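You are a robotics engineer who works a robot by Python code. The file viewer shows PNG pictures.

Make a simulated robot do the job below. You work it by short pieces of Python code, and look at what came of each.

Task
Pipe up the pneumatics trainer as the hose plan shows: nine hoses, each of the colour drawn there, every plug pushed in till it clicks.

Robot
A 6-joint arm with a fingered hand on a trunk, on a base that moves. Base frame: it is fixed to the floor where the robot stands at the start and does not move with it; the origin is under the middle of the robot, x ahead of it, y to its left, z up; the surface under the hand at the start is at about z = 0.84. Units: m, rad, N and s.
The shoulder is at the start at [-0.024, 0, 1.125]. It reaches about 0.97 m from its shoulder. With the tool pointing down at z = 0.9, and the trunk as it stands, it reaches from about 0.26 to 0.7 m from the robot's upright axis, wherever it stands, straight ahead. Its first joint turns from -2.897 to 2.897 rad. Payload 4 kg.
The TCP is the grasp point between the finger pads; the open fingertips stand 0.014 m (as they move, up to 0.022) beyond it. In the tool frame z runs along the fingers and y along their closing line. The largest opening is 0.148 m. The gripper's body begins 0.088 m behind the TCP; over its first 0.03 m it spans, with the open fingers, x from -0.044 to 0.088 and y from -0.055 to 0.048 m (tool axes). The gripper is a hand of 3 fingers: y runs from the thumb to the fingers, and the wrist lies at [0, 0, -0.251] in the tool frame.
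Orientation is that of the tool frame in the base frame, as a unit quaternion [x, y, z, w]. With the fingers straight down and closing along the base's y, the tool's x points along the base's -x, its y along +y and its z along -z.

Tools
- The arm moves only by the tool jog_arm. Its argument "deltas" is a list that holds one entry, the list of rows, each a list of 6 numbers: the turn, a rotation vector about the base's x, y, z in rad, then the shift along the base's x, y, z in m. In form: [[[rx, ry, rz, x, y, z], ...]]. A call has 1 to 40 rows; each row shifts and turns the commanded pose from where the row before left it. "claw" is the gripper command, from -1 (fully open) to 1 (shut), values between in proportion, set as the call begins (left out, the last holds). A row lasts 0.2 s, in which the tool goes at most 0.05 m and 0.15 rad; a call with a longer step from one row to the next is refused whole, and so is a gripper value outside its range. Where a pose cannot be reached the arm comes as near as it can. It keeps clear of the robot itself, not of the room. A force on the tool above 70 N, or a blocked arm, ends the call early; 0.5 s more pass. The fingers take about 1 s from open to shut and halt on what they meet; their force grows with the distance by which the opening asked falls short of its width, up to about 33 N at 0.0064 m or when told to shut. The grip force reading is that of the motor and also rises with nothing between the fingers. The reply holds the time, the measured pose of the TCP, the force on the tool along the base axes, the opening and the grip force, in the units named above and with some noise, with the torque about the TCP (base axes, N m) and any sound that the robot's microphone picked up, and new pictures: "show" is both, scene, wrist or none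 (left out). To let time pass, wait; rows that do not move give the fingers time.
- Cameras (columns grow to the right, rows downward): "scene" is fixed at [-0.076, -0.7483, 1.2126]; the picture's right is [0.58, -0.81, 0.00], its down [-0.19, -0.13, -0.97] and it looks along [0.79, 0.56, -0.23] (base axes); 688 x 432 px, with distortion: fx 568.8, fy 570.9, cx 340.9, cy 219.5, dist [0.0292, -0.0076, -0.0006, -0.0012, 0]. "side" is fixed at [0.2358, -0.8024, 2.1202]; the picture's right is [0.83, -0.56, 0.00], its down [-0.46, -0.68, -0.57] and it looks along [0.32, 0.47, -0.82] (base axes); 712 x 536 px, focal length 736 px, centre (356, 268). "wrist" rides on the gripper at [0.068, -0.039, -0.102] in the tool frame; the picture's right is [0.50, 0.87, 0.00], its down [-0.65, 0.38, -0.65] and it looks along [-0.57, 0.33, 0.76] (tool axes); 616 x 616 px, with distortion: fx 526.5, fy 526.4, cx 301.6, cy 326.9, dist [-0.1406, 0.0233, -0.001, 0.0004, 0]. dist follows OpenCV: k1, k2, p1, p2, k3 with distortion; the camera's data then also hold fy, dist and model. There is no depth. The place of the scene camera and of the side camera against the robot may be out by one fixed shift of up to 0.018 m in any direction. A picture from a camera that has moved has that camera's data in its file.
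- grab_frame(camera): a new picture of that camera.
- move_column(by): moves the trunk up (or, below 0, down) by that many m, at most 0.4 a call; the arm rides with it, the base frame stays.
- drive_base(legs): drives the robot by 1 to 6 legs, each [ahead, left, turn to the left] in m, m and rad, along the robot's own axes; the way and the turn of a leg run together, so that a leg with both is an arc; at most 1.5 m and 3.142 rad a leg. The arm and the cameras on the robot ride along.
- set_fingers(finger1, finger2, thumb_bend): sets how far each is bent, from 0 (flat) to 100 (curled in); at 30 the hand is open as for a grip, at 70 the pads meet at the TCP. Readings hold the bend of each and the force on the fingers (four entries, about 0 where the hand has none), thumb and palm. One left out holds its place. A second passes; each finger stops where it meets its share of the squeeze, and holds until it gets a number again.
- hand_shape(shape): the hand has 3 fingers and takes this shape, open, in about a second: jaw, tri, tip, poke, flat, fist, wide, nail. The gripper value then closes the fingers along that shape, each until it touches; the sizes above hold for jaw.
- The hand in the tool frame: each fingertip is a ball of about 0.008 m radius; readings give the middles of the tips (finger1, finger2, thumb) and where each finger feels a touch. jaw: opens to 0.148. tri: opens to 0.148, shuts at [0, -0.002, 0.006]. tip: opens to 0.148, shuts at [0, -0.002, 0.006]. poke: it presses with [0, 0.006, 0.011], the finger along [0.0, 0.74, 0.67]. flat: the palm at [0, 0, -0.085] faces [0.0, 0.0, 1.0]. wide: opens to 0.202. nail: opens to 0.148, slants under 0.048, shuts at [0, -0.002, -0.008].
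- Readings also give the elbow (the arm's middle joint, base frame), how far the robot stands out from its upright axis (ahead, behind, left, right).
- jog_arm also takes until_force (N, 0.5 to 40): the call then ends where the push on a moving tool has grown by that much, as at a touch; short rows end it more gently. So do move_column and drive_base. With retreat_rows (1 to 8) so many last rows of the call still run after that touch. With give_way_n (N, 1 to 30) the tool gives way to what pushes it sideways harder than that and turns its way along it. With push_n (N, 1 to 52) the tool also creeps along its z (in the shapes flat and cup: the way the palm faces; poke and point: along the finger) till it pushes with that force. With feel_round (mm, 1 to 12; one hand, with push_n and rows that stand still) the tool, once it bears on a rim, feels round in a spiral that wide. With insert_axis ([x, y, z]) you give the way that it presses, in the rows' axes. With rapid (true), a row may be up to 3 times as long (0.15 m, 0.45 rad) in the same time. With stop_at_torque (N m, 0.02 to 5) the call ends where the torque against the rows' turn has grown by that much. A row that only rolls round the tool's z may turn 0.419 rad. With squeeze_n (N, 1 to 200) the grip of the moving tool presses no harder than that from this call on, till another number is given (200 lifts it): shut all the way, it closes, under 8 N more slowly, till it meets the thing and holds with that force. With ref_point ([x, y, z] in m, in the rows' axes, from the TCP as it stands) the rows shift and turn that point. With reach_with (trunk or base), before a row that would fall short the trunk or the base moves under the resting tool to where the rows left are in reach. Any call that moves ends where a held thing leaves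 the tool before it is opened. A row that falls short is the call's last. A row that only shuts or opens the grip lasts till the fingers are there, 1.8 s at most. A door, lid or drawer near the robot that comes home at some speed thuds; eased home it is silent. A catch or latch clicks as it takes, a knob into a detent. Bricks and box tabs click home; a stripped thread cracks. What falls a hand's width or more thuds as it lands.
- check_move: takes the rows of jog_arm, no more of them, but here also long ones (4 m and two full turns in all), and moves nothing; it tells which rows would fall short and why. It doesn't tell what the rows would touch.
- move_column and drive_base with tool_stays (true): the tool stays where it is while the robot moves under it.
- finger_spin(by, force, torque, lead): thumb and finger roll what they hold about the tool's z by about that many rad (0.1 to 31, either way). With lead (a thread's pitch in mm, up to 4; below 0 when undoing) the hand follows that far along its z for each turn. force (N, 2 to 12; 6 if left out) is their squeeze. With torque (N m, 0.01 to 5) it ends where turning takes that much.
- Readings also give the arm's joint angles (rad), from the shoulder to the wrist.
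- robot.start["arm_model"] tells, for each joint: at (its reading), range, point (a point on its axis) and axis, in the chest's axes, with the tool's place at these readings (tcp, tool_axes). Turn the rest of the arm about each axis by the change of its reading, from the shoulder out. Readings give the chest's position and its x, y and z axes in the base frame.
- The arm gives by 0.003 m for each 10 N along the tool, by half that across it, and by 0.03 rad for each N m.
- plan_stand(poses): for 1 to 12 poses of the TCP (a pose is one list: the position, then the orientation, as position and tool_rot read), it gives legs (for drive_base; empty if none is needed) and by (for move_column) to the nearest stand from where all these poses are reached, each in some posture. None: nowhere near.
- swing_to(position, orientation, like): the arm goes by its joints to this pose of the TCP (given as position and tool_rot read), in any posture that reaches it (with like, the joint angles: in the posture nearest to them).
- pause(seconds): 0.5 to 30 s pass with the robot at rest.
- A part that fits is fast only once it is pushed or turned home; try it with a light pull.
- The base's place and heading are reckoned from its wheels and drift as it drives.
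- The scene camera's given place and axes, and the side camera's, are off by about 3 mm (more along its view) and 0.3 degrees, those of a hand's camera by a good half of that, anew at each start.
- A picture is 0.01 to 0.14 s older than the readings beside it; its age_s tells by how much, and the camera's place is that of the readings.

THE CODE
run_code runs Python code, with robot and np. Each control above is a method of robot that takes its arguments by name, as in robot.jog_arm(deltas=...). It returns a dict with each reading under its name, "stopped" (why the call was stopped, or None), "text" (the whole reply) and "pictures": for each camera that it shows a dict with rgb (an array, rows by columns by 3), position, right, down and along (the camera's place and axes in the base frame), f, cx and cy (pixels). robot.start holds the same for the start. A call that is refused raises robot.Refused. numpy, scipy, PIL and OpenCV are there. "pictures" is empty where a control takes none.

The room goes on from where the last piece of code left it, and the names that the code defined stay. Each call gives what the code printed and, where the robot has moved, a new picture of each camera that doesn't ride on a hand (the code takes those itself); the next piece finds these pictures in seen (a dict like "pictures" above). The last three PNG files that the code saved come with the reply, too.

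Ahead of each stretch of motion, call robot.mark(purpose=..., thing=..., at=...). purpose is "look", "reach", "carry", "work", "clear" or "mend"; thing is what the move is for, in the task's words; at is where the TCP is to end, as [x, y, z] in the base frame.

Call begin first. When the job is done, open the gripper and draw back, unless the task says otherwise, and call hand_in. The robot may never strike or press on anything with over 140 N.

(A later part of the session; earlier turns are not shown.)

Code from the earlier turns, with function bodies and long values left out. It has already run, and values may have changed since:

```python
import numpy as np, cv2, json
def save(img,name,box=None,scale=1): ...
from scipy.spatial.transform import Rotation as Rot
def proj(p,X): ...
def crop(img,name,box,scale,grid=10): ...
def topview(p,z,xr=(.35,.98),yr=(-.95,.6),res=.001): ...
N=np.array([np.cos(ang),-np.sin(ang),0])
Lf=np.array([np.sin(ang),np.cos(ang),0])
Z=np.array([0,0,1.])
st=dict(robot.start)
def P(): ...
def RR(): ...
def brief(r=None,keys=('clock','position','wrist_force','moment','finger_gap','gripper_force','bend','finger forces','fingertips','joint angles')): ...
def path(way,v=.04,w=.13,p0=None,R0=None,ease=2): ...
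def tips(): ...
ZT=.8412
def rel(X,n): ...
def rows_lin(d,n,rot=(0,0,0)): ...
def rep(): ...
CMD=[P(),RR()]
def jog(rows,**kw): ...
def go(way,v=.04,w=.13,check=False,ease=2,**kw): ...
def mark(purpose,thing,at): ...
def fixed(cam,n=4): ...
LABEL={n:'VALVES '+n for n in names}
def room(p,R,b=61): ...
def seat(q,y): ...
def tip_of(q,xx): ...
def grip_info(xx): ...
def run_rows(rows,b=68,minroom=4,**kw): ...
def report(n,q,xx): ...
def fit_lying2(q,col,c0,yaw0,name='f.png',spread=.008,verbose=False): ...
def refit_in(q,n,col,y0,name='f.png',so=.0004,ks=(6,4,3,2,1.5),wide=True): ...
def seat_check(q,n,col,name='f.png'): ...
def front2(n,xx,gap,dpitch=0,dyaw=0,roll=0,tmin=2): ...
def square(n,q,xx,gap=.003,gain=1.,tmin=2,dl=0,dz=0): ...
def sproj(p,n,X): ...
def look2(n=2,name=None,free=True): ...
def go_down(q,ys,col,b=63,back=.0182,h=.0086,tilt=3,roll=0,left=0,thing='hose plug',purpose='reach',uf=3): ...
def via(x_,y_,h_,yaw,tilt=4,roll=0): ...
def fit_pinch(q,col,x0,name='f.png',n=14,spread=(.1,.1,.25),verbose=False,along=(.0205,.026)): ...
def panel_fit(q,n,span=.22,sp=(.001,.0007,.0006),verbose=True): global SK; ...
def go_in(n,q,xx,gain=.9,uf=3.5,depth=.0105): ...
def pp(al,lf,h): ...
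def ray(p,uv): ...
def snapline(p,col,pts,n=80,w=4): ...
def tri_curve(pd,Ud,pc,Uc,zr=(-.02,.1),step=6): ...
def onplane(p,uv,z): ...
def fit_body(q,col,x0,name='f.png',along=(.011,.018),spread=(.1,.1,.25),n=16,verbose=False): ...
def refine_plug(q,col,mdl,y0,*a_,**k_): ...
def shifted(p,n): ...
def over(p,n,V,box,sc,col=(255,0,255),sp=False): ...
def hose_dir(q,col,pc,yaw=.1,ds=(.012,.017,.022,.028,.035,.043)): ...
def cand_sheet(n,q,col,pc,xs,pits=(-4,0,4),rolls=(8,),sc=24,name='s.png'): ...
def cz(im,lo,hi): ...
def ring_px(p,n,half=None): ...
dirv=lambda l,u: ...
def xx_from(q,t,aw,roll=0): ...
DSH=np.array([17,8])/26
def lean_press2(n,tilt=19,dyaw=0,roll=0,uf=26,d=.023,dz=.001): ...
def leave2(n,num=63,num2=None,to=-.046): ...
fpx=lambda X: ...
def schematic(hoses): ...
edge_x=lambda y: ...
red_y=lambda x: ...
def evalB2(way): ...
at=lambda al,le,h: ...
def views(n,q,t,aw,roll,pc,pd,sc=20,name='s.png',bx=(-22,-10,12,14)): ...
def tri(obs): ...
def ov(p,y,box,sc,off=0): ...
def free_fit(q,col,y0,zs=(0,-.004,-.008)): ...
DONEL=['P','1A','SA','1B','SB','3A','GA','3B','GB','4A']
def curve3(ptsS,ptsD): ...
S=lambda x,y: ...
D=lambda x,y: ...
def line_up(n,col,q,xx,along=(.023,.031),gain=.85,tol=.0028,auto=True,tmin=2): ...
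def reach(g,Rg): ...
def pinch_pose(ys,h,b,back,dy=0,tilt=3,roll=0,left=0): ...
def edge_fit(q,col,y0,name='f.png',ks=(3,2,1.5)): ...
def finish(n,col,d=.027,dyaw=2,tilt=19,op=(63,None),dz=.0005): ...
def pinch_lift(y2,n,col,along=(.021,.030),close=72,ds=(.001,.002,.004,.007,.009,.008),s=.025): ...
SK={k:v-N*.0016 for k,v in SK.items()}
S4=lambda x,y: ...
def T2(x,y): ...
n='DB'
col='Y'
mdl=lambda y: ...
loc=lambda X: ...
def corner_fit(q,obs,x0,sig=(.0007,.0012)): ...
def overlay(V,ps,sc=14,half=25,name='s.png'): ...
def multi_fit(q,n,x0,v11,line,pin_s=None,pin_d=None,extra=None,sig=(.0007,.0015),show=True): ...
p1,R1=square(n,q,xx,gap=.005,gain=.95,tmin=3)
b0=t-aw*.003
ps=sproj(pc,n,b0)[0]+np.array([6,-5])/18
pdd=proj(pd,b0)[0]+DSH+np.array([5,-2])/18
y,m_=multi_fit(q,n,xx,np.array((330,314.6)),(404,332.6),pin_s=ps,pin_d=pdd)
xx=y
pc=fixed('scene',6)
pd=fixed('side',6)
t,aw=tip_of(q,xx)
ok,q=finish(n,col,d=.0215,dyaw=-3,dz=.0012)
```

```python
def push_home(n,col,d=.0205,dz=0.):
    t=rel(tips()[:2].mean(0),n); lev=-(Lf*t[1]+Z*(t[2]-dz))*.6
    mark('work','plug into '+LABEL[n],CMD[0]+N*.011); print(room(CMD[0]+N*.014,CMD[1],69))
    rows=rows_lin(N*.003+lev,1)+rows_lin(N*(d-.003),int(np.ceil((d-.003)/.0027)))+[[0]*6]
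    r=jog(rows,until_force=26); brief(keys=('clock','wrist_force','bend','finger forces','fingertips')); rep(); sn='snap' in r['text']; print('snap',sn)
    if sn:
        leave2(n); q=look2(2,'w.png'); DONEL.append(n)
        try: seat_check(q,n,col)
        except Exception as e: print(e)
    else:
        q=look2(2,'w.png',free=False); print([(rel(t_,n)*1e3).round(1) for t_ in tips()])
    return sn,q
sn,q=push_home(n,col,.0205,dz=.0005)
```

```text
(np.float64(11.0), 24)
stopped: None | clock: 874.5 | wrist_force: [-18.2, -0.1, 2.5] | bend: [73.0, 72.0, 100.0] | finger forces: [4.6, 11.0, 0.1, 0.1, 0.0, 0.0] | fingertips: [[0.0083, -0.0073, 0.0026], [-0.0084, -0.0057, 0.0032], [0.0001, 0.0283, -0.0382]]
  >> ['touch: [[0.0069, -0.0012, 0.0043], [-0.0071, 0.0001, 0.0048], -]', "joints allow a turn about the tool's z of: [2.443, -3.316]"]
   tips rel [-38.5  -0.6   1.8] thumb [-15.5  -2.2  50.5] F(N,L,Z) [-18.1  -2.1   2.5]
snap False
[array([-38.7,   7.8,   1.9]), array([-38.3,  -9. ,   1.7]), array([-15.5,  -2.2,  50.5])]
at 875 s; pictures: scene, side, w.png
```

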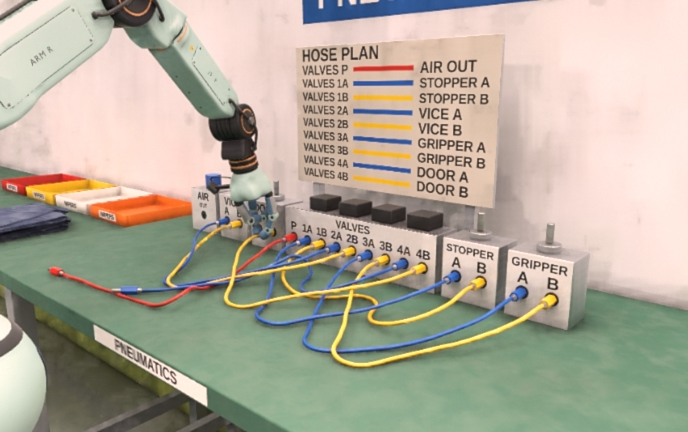

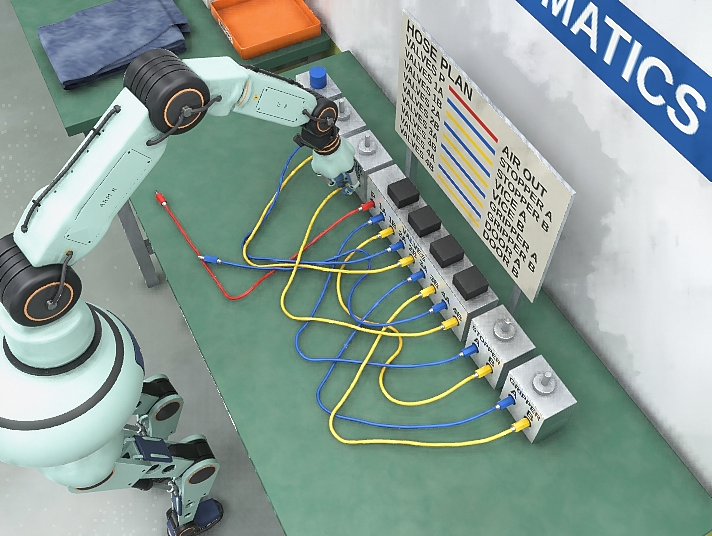

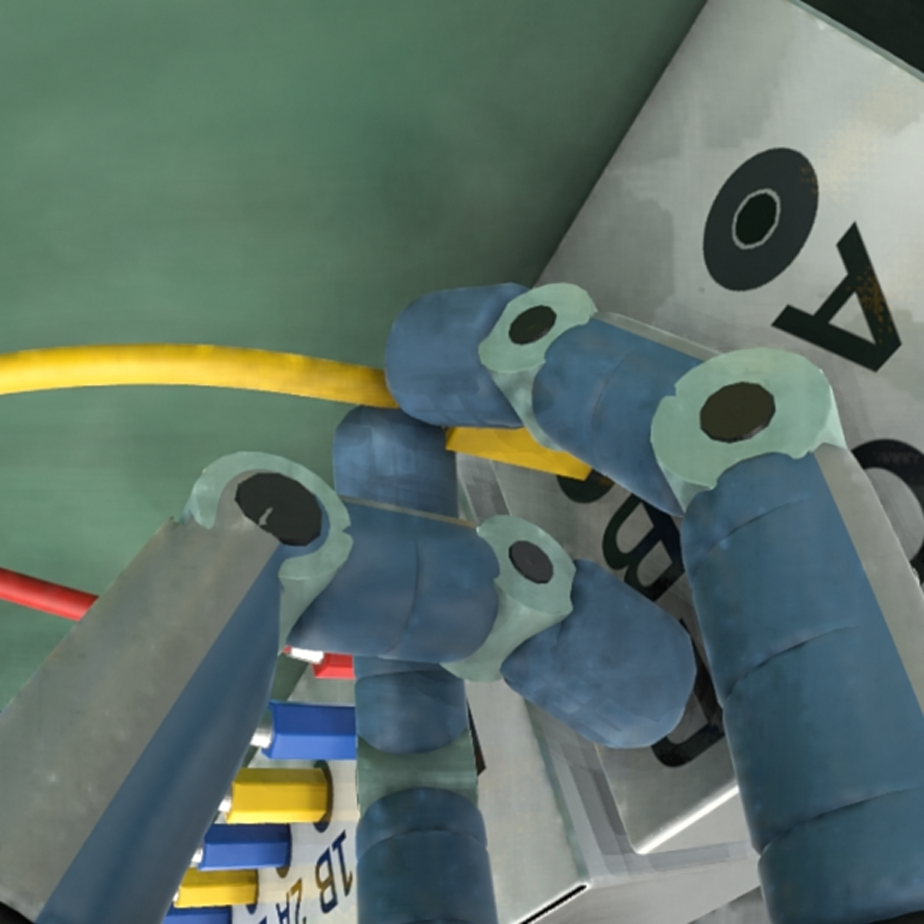

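```python
print('room now',room(P(),RR(),69))
f=np.array(st['wrist_force']); side=(Lf*(f@Lf)+Z*f[2])*.0003
mid=np.array(st['fingertips'])[:2].mean(0); R1=Rot.from_rotvec(-Lf*np.radians(2.5)).as_matrix()@CMD[1]; print(np.degrees(np.arcsin(CMD[1][:,2]@N)),np.degrees(np.arcsin(R1[:,2]@N)))
p1=CMD[0]+CMD[1]@mid+N*.0055+side-R1@mid; print(room(p1-N*.003,R1,69))
mark('work','plug into '+LABEL[n],p1)
r=jog(path([(p1,R1)],.0018,.05,p0=CMD[0],R0=CMD[1],ease=0)+[[0]*6],until_force=12); brief(keys=('clock','wrist_force','bend','finger forces','fingertips')); rep(); sn='snap' in r['text']; print('snap',sn)
if sn:
    leave2(n); q=look2(2,'w.png'); DONEL.append(n); panel_fit(q,n); seat_check(q,n,col)
else:
    q=look2(2,'w.png',free=False); panel_fit(q,n); y,c,a=refit_in(q,n,col,[.011,0,0,-.15,0,0],wide=False); print([(rel(t_,n)*1e3).round(1) for t_ in tips()])
```

```text
room now (np.float64(9.8), 24)
15.381657012268688 17.881284167221732
(np.float64(4.2), 24)
stopped: None | clock: 876.2 | wrist_force: [-19.6, 1.3, 2.7] | bend: [72.0, 72.0, 100.0] | finger forces: [8.3, 8.8, 0.0, 0.1, 0.0, 0.0] | fingertips: [[0.0084, -0.008, 0.003], [-0.0089, -0.0069, 0.0027], [0.0001, 0.0283, -0.0382]]
  >> ['touch: [[0.0069, -0.0019, 0.0045], [-0.0064, -0.0012, 0.0062], -]', "joints allow a turn about the tool's z of: [2.443, -3.491]", 'heard: snap']
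   tips rel [-36.2  -1.9   2.5] thumb [-14.5  -3.3  52.4] F(N,L,Z) [-19.6  -0.9   2.7]
snap True
   tips rel [-38.6  -1.7   4.4] thumb [-36.6  -2.5  53.1] F(N,L,Z) [0.4 0.6 0.1]
[[0.018, 0.0118, 0.0062], [-0.0177, 0.0097, 0.0061], [-0.0004, 0.0279, -0.0395]]
   ring arcs {'DA': 72, 'DB': 20, 'P': 3, '1B': 25, '2A': 8} shift [-2.9  0.1  0.5]
DB ring pts 32 shift [0.  0.1] DEPTH 15.61 [-0.3  1.4 48.3] [ 0.13 -0.11] fit 0.08 63
at 880 s; pictures: scene, side, w.png, f.png
```

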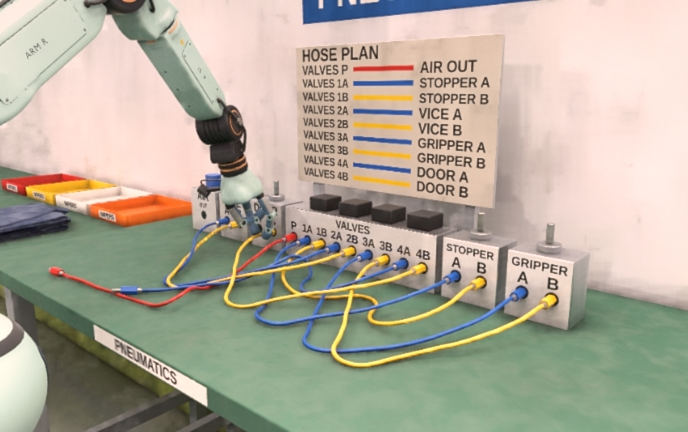

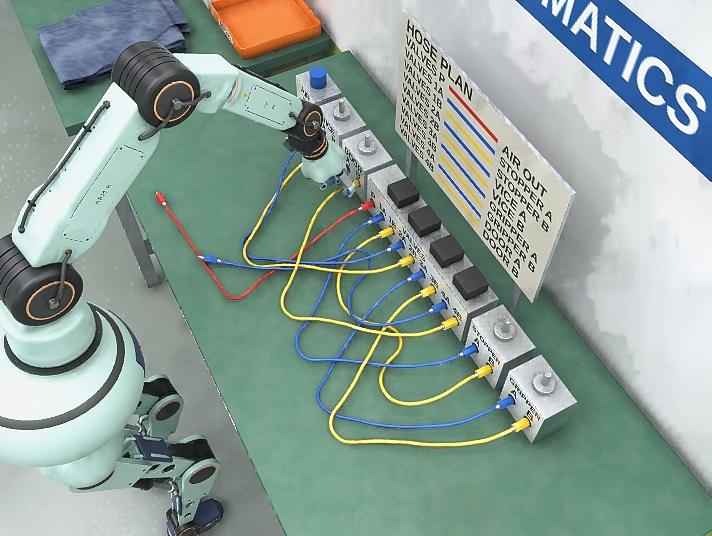

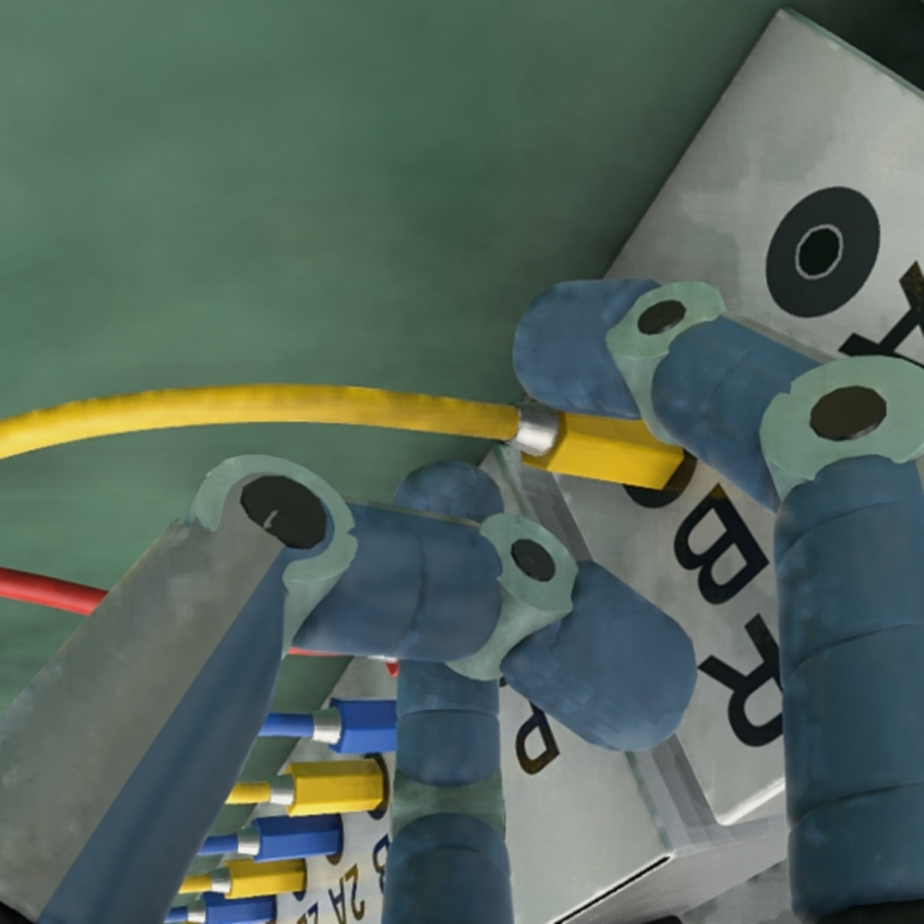

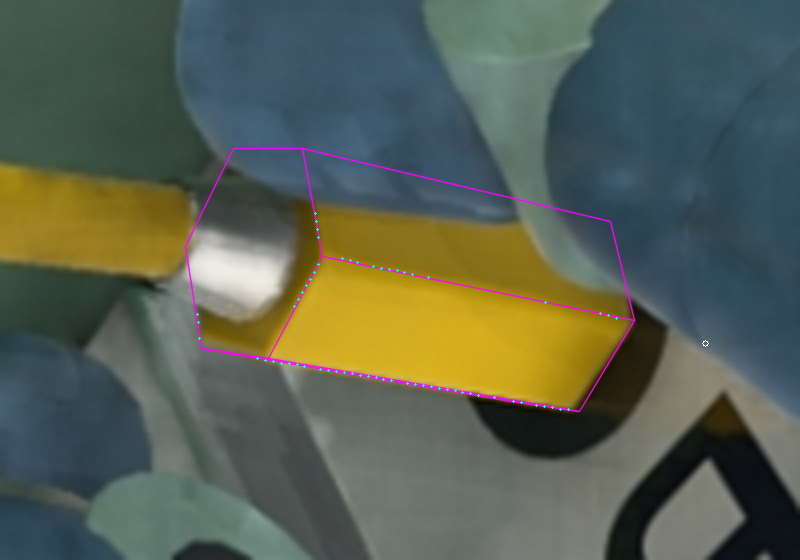

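```python
pc=fixed('scene'); pd=fixed('side')
tv=topview(pd,.846,xr=(.42,.92),yr=(-.32,.42),res=.0006); save(tv,'s.png')
save(crop(pd['rgb'],None,(190,235,400,320),6,10),'d.png')
save(crop(pc['rgb'],None,(100,235,340,320),5,10),'f.png')
```

```text
at 880 s; pictures: s.png, d.png, f.png
```

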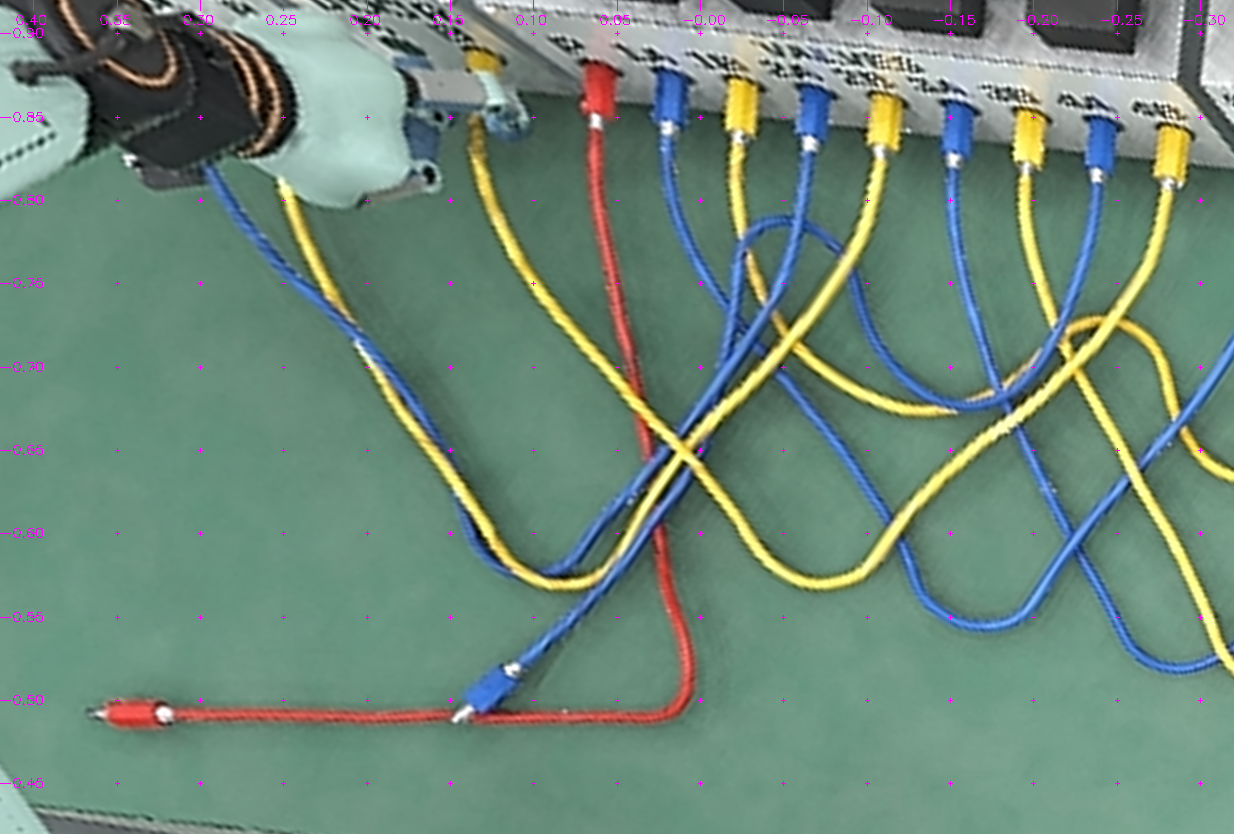

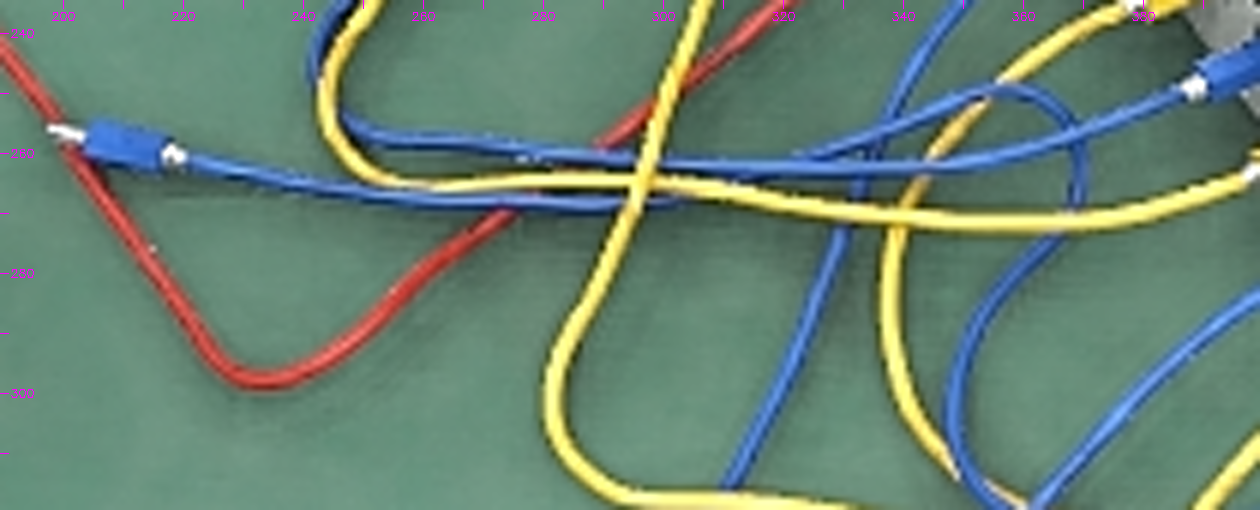

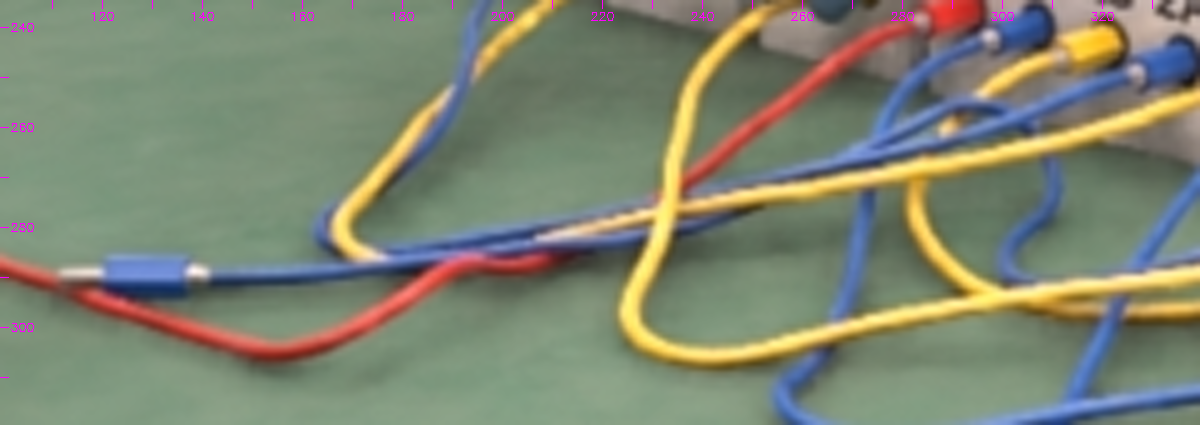

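```python
n='DA'; CUR=n; col='B'
Xc,res=tri([(pc,(139.3,289.2)),(pd,np.array((218.2,260.0))-DSH)]); Xt,res2=tri([(pc,(112.5,289.5)),(pd,np.array((198.3,255.8))-DSH)]); print(Xc,res,Xt,res2)
d=Xt-Xc; yaw0=np.arctan2(d[1],d[0]); print(np.degrees(yaw0))
ys=np.r_[(Xc+d/np.linalg.norm(d)*.018)[:2],ZT+.0085,yaw0,0,0]; print(ys)
g,Rg=pinch_pose(ys,.040,63,.012,0,3,0,0)
way=[(CMD[0]-N*.012+Z*.028,CMD[1]),via(.76,.105,.105,15,10),via(.58,.11,.095,105,4),(g,Rg)]
mark('reach','blue hose plug',g)
run_rows(path(way,.045,.13,p0=CMD[0],R0=CMD[1]),b=63)
q=look2(2,'w.png'); y=fit_lying2(q,col,ys[:3],ys[3]); ys=seat(q,y)
```

```text
[0.5177 0.1111 0.8504] [array([-0.8, -0.1]), array([0.6, 0.2])] [0.4872 0.1439 0.8521] [array([-0.3, -0. ]), array([0.2, 0.1])]
132.95403338403642
[0.5055 0.1243 0.8497 2.3205 0.     0.    ]
23 rows, least room 31.0 every row is in reach
stopped: None | clock: 884.6 | wrist_force: [0.2, 0.1, -0.3] | bend: [63.0, 63.0, 100.0] | finger forces: [0.0, 0.0, 0.1, 0.1, 0.0, 0.0] | fingertips: [[0.018, 0.0118, 0.0062], [-0.0177, 0.0097, 0.0061], [0.0002, 0.028, -0.038]] | joint angles: [-0.14, 0.3, 0.0, 2.372, 0.068, 0.368, -2.238]
  >> ["joints allow a turn about the tool's z of: [5.236, -0.698]"]
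plug [0.5029 0.1207 0.8528] height 11.6 yaw,pitch,roll [132.9   3.9   4.4] fit 0.08 38 cost 253
   seated [0.503  0.123  0.8494] axis height 8.2
at 885 s; pictures: scene, side, w.png, f.png
```

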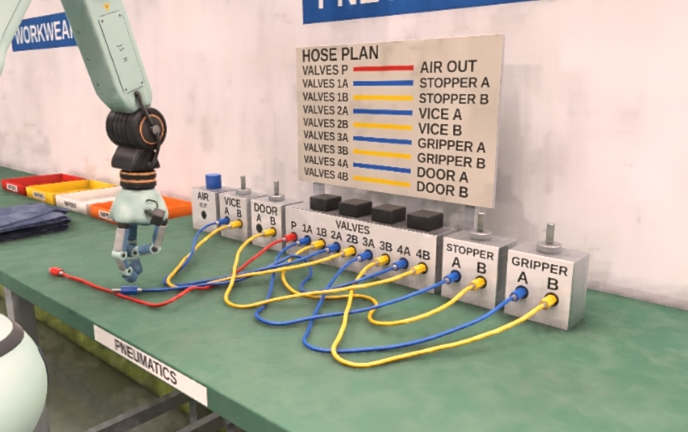

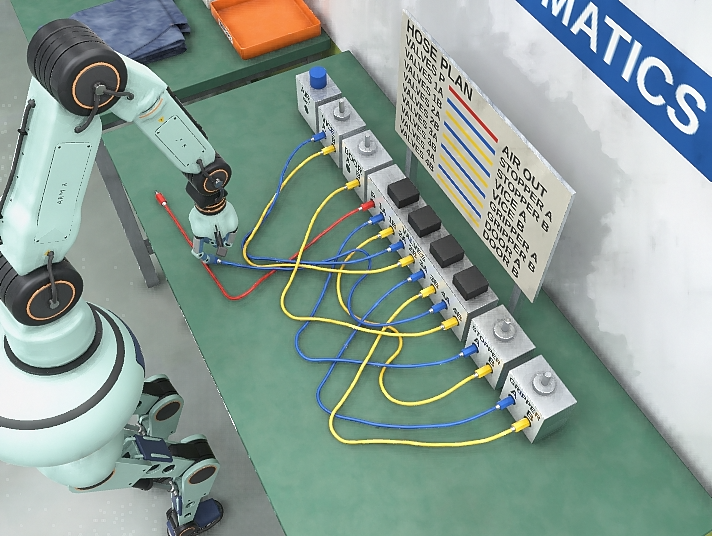

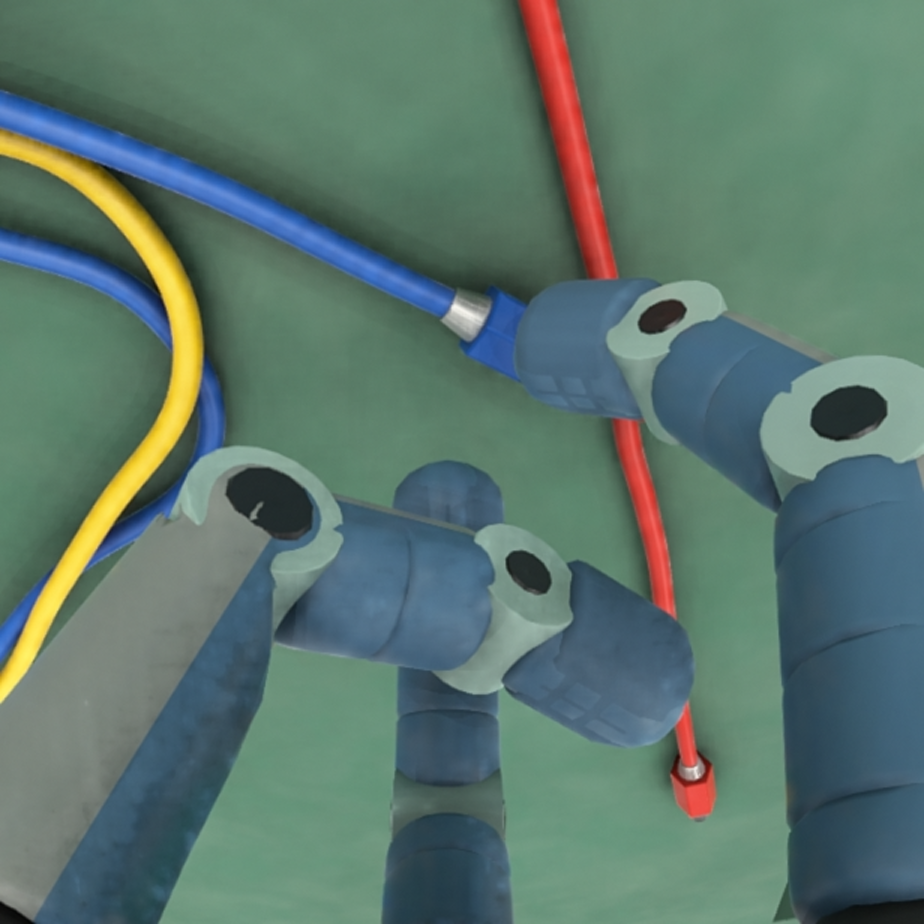

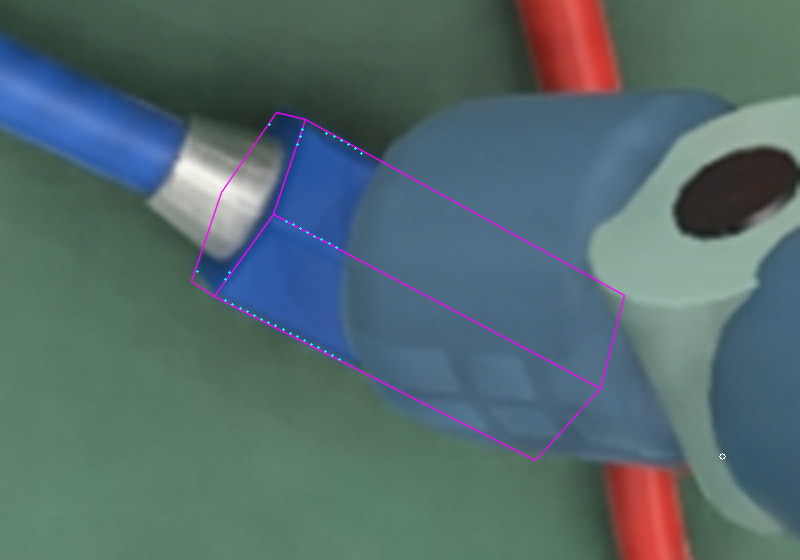

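```python
q,y2,tp=go_down(q,ys,col,b=63,back=.019,h=.0086,tilt=3,thing='blue hose plug')
```

```text
stopped: None | clock: 886.7 | wrist_force: [-0.4, -0.1, 0.0] | finger forces: [0.0, 0.1, 0.0, 0.1, 0.1, 0.1] | bend: [63.0, 63.0, 100.0]
  >> ["joints allow a turn about the tool's z of: [5.236, -0.698]"]
   refit [504.2 123.1 849.4] free z off -1.6 [133.7   4.7   2.1] fit 0.07 105
   tips (along,left,height) [[-17.9, 19.2, 9.0], [-20.6, -16.4, 9.0]]
at 887 s; pictures: scene, side, w.png, f.png
```

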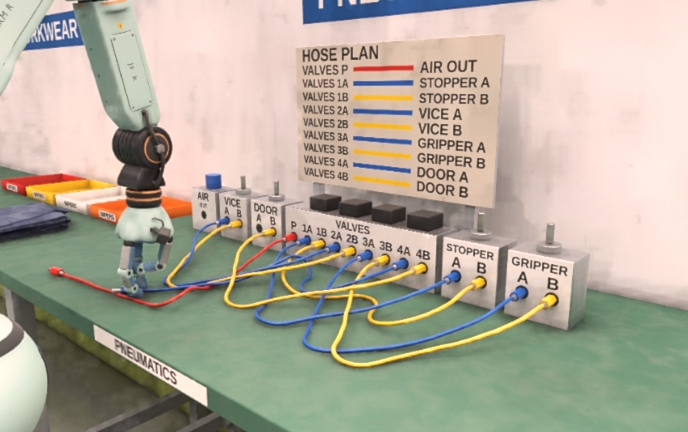

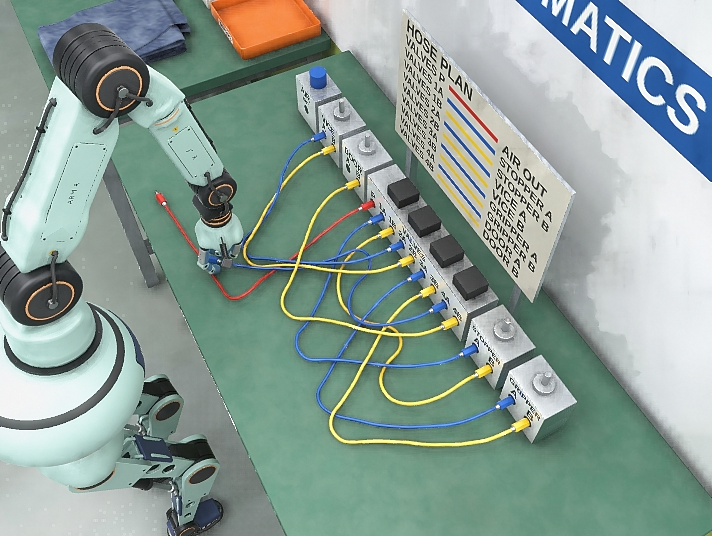

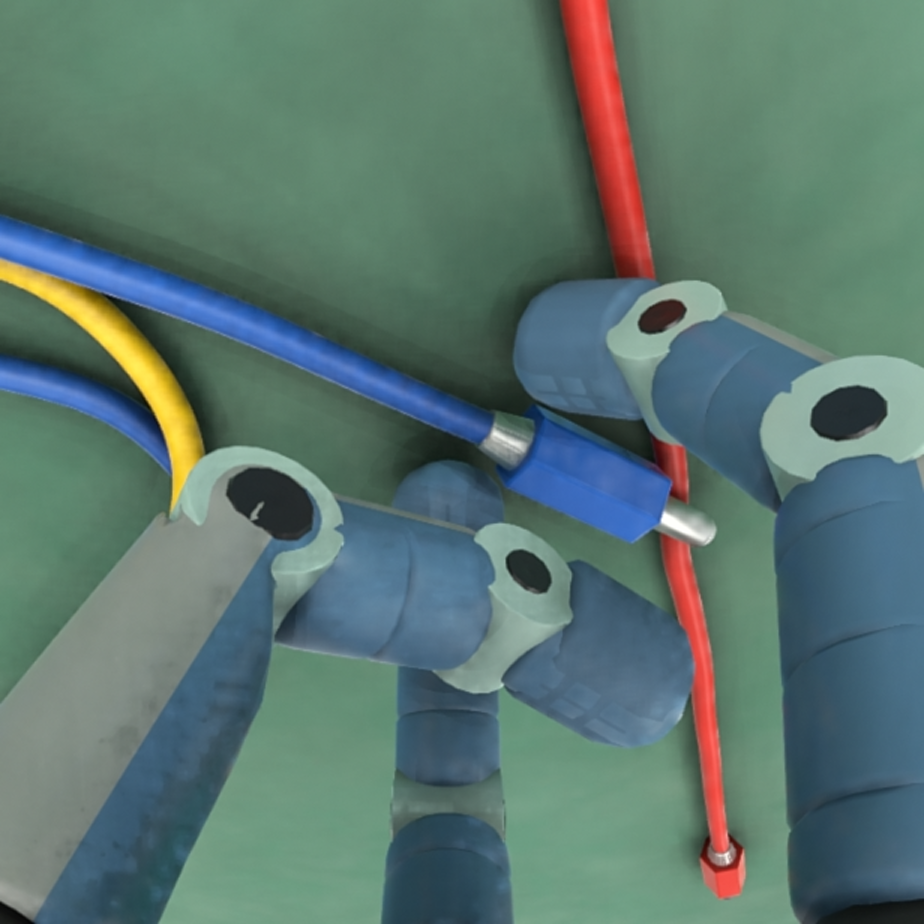

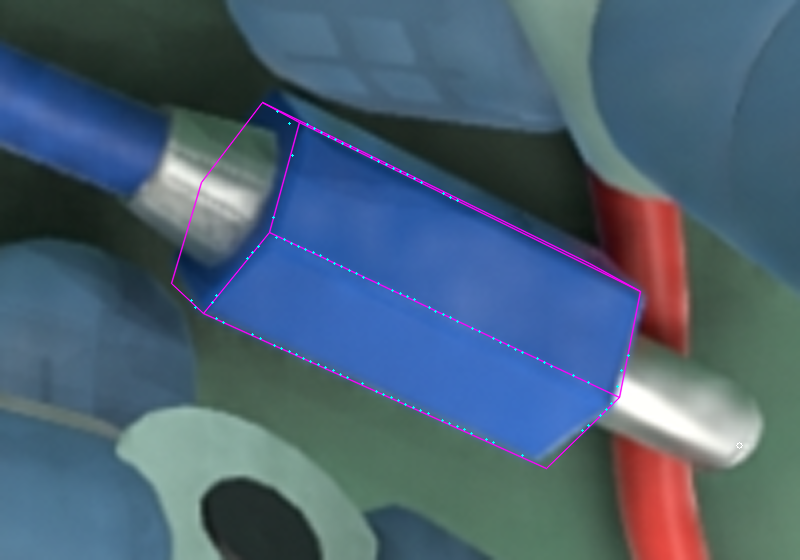

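```python
q,xx=pinch_lift(y2,n,col,(.021,.030)); grip_info(xx); print(st['fingertips'],st['finger forces'])
```

```text
[[0.0093, 0.0036, 0.0046], [-0.0088, 0.0029, 0.0056], [-0.0002, 0.0278, -0.0391]] 9.1 [0.1, 0.0, 0.0, 0.0, 0.1, 0.1] [-0.4, 0.4, -0.2]
stopped: None | clock: 889.2 | position: [0.5233, 0.1019, 0.8869] | wrist_force: [-0.2, 0.4, -0.7] | bend: [70.0, 69.0, 100.0] | finger forces: [0.0, 0.0, 0.1, 0.0, 0.0, 0.1] | fingertips: [[0.0094, 0.0034, 0.0048], [-0.0088, 0.0029, 0.0056], [0.0004, 0.0291, -0.0392]]
  >> ["joints allow a turn about the tool's z of: [5.236, -0.698]"]
half gap 9.1
   pinch fit: along,left,up [22.7  0.5 -0.4] yaw,pitch,roll [3.3 5.1 7. ] fit 0.06 74 cost 972 sd [0.6 0.5 0.8 0.4 0.5 0.7]
   grip along,below 22.7 0.6
[[0.0094, 0.0034, 0.0048], [-0.0088, 0.0029, 0.0056], [0.0004, 0.0291, -0.0392]] [0.0, 0.0, 0.1, 0.0, 0.0, 0.1]
at 889 s; pictures: scene, side, w.png, f.png
```

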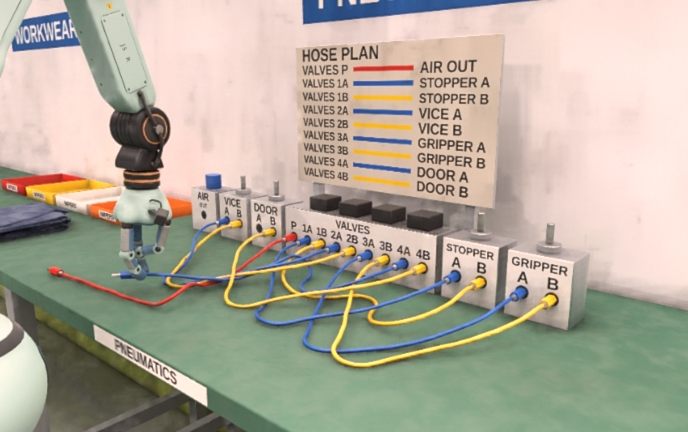

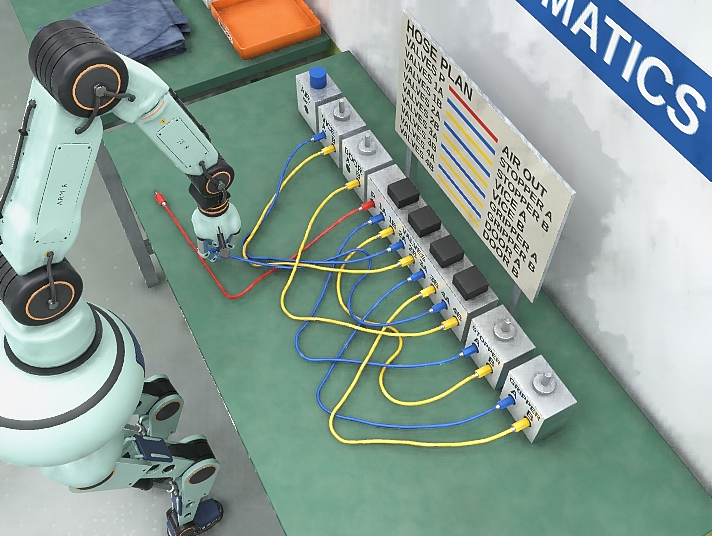

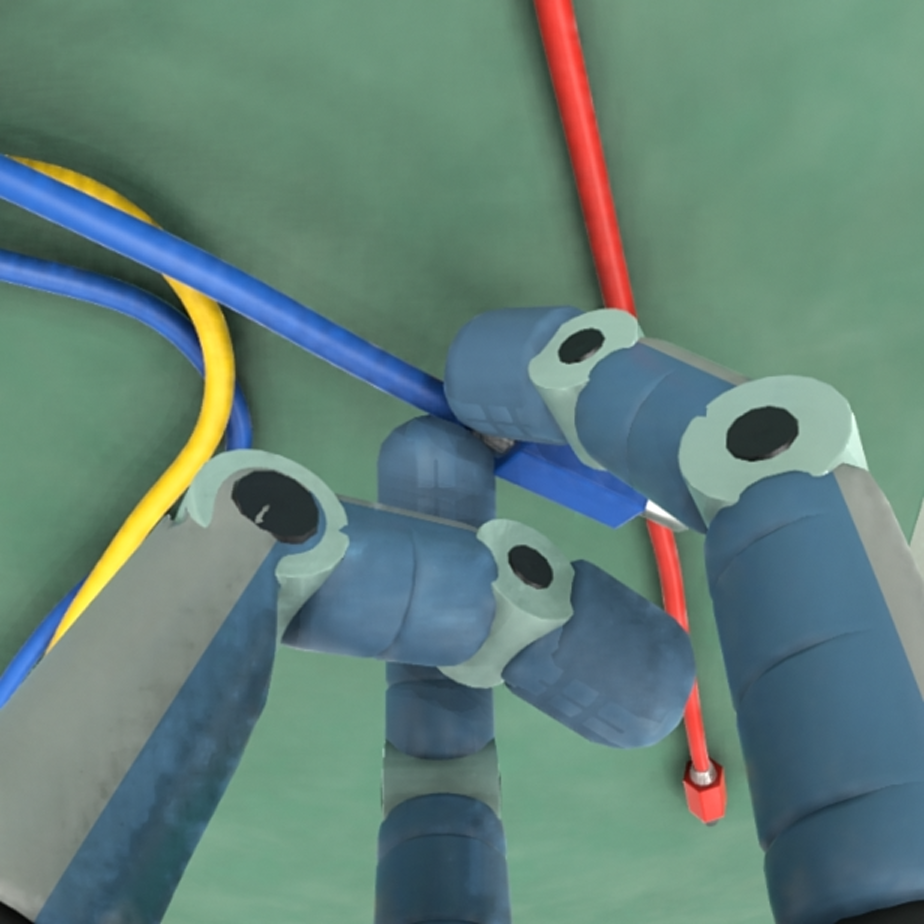

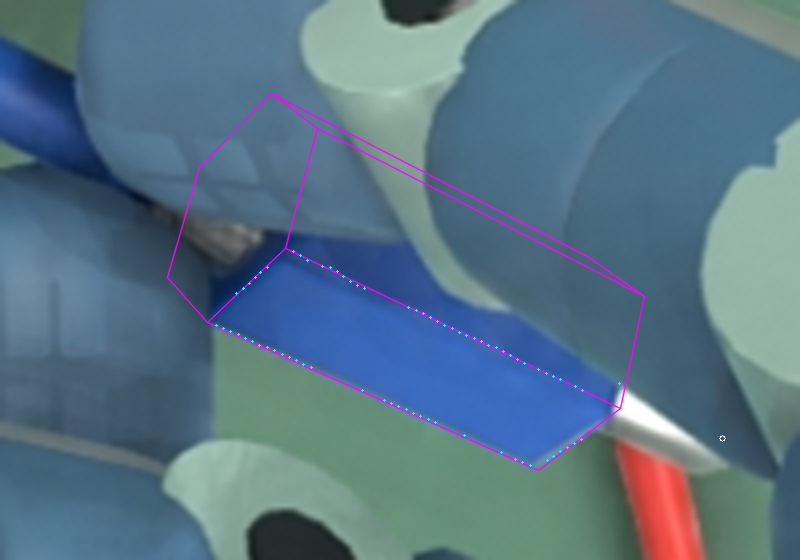

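```python
way=[via(.480,.175,.046,125,4),via(.495,.252,.056,103,4),via(.575,.292,.068,76,4)]
mark('carry','plug to '+LABEL[n],SK[n]-N*.06)
r=run_rows(path(way,.020,.10,p0=CMD[0],R0=CMD[1]),b=69)
q=look2(2,'w.png'); x1=fit_pinch(q,col,xx,along=(.021,.028),n=6)
pd=fixed('side'); save(topview(pd,.846,xr=(.42,.92),yr=(-.32,.42),res=.0006),'s.png')
```

```text
16 rows, least room 265.1 every row is in reach
stopped: None | clock: 893.0 | wrist_force: [0.3, -0.7, -0.2] | bend: [70.0, 69.0, 100.0] | finger forces: [0.0, 0.0, 0.0, 0.1, 0.0, 0.0] | fingertips: [[0.0094, 0.0034, 0.0048], [-0.0088, 0.0029, 0.0056], [0.0004, 0.0291, -0.0392]] | joint angles: [-0.532, 0.401, 0.0, 2.044, -0.033, 0.536, -0.764]
  >> ["joints allow a turn about the tool's z of: [3.665, -2.269]"]
   pinch fit: along,left,up [22.9  0.4 -0.3] yaw,pitch,roll [-3.1  6.7 -7.7] fit 0.05 49 cost 746 sd [0.5 0.5 0.8 0.5 0.6 0.9]
at 893 s; pictures: scene, side, w.png, f.png, s.png
```

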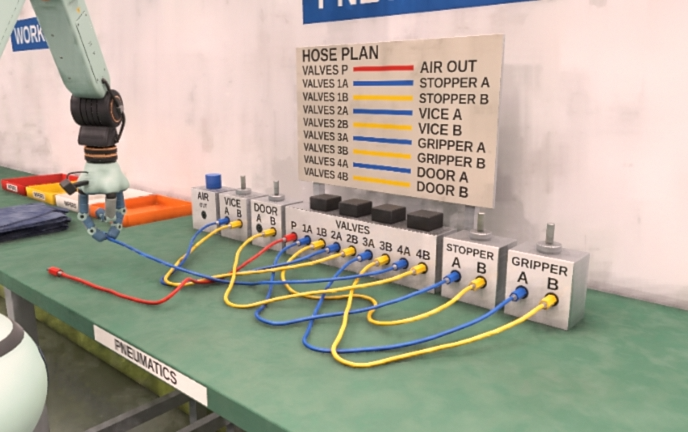

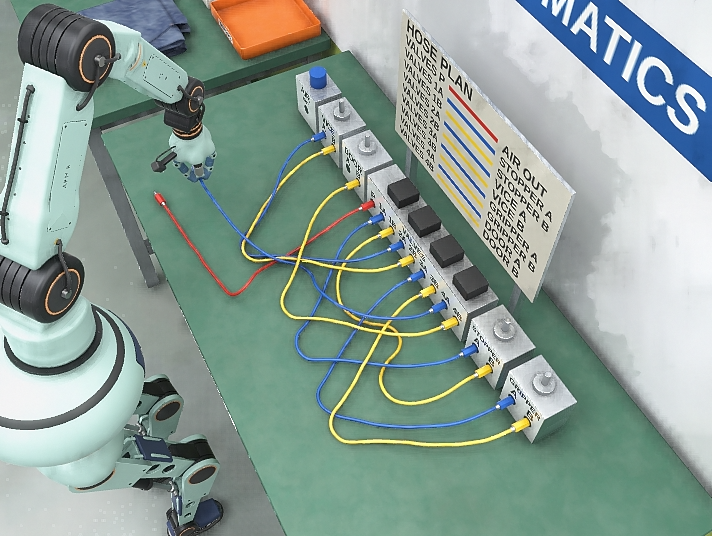

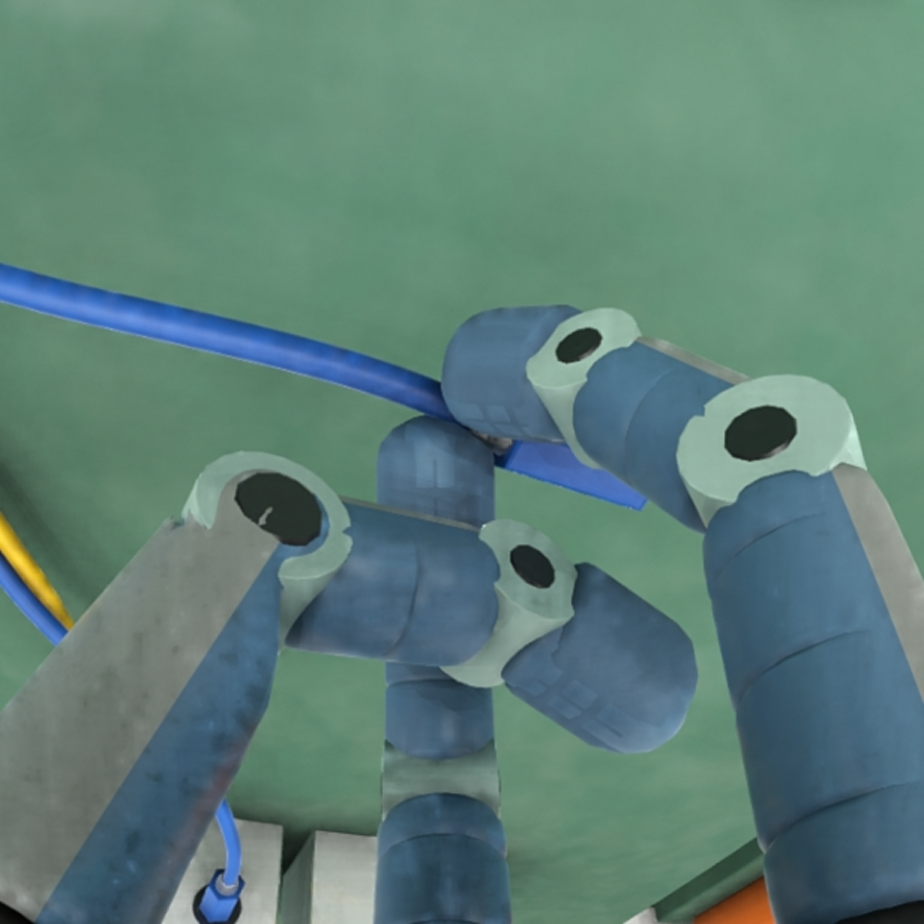

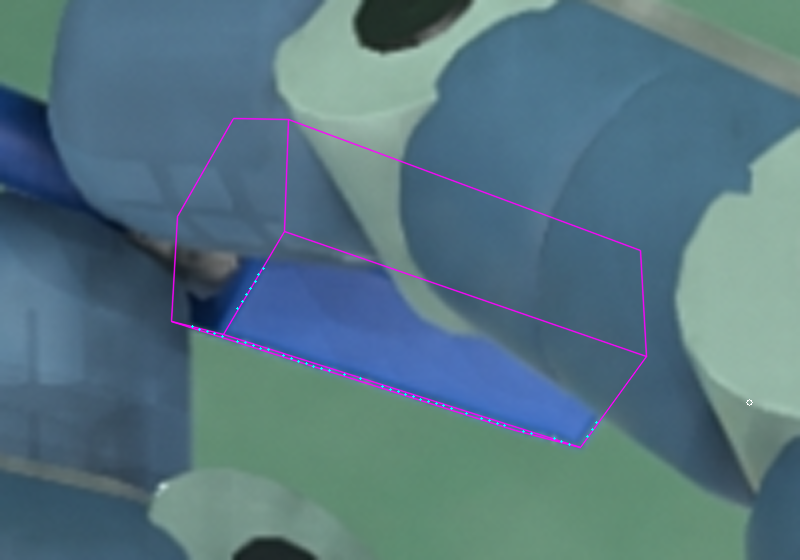

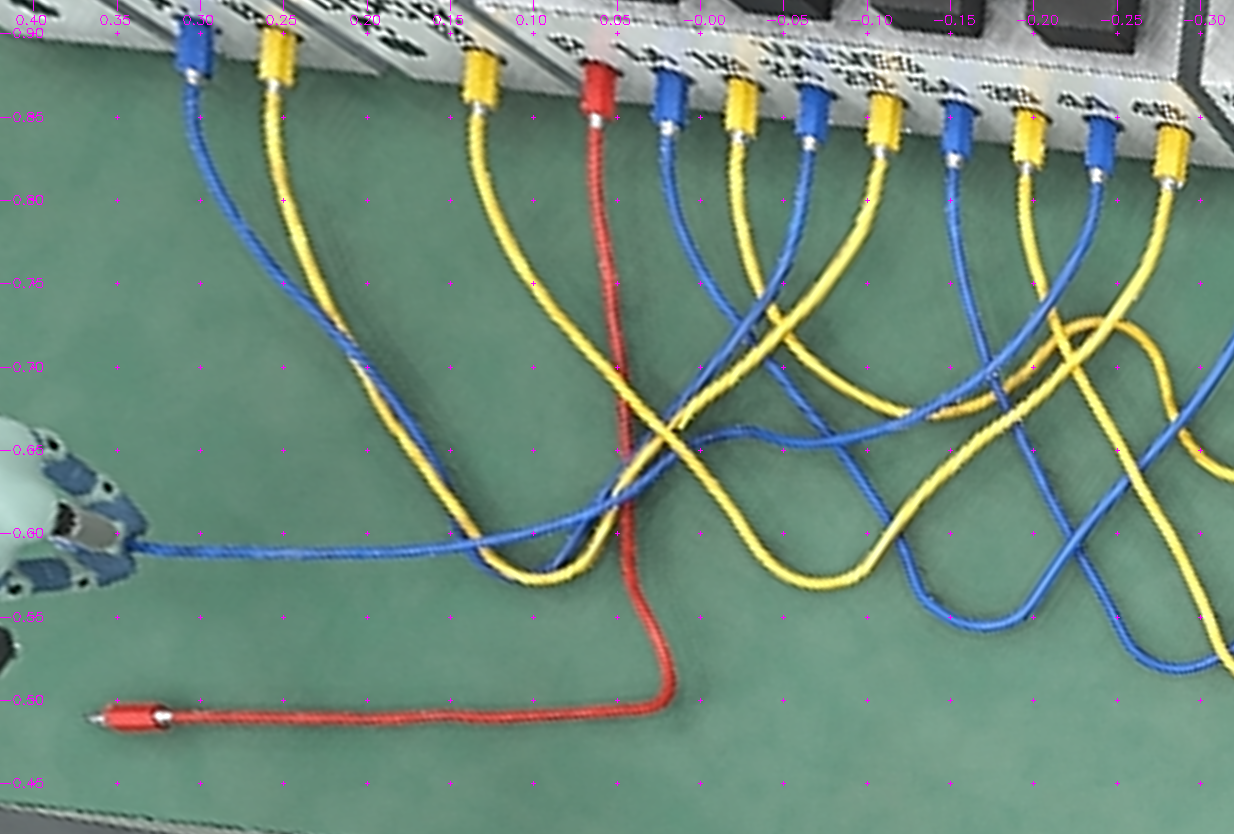

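```python
xx=x1
p1,R1=front2(n,xx,.017,tmin=3,dyaw=-4); print(np.degrees(np.arcsin(R1[:,2]@N)))
way=[via(.675,.272,.074,46,5),via(.750,.205,.062,12,6),(p1,R1)]
mark('carry','plug to '+LABEL[n],p1)
r=run_rows(path(way,.022,.10,p0=CMD[0],R0=CMD[1]),b=69)
q=look2(2,'w.png'); panel_fit(q,n); x1=fit_pinch(q,col,xx,along=(.021,.028),n=8); report(n,q,x1); print(st['fingertips'])
```

```text
6.644579333553807
18 rows, least room 44.2 every row is in reach
stopped: None | clock: 897.2 | wrist_force: [-0.2, 0.7, -0.8] | bend: [70.0, 69.0, 100.0] | finger forces: [0.0, 0.0, 0.0, 0.0, 0.0, 0.1] | fingertips: [[0.0094, 0.0034, 0.0048], [-0.009, 0.0028, 0.0058], [0.0004, 0.0291, -0.0392]] | joint angles: [-0.187, 0.723, 0.0, 1.454, -0.098, 0.728, 0.443]
  >> ["joints allow a turn about the tool's z of: [2.443, -3.316]"]
   ring arcs {'P': 25} shift [-2.3 -0.   0.3]
   pinch fit: along,left,up [22.6  0.3 -0.6] yaw,pitch,roll [-2.5  4.2  2.8] fit 0.04 44 cost 871 sd [0.5 0.5 0.7 0.5 0.6 1. ]
tip rel DA [-17.7  -0.4   1.4] meets face at [-0.9  2.1] dir left,up deg [-1.7  2.4] room 43.9
   grip along,below 22.6 0.6
[[0.0094, 0.0034, 0.0048], [-0.009, 0.0028, 0.0058], [0.0004, 0.0291, -0.0392]]
at 897 s; pictures: scene, side, w.png, f.png
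```

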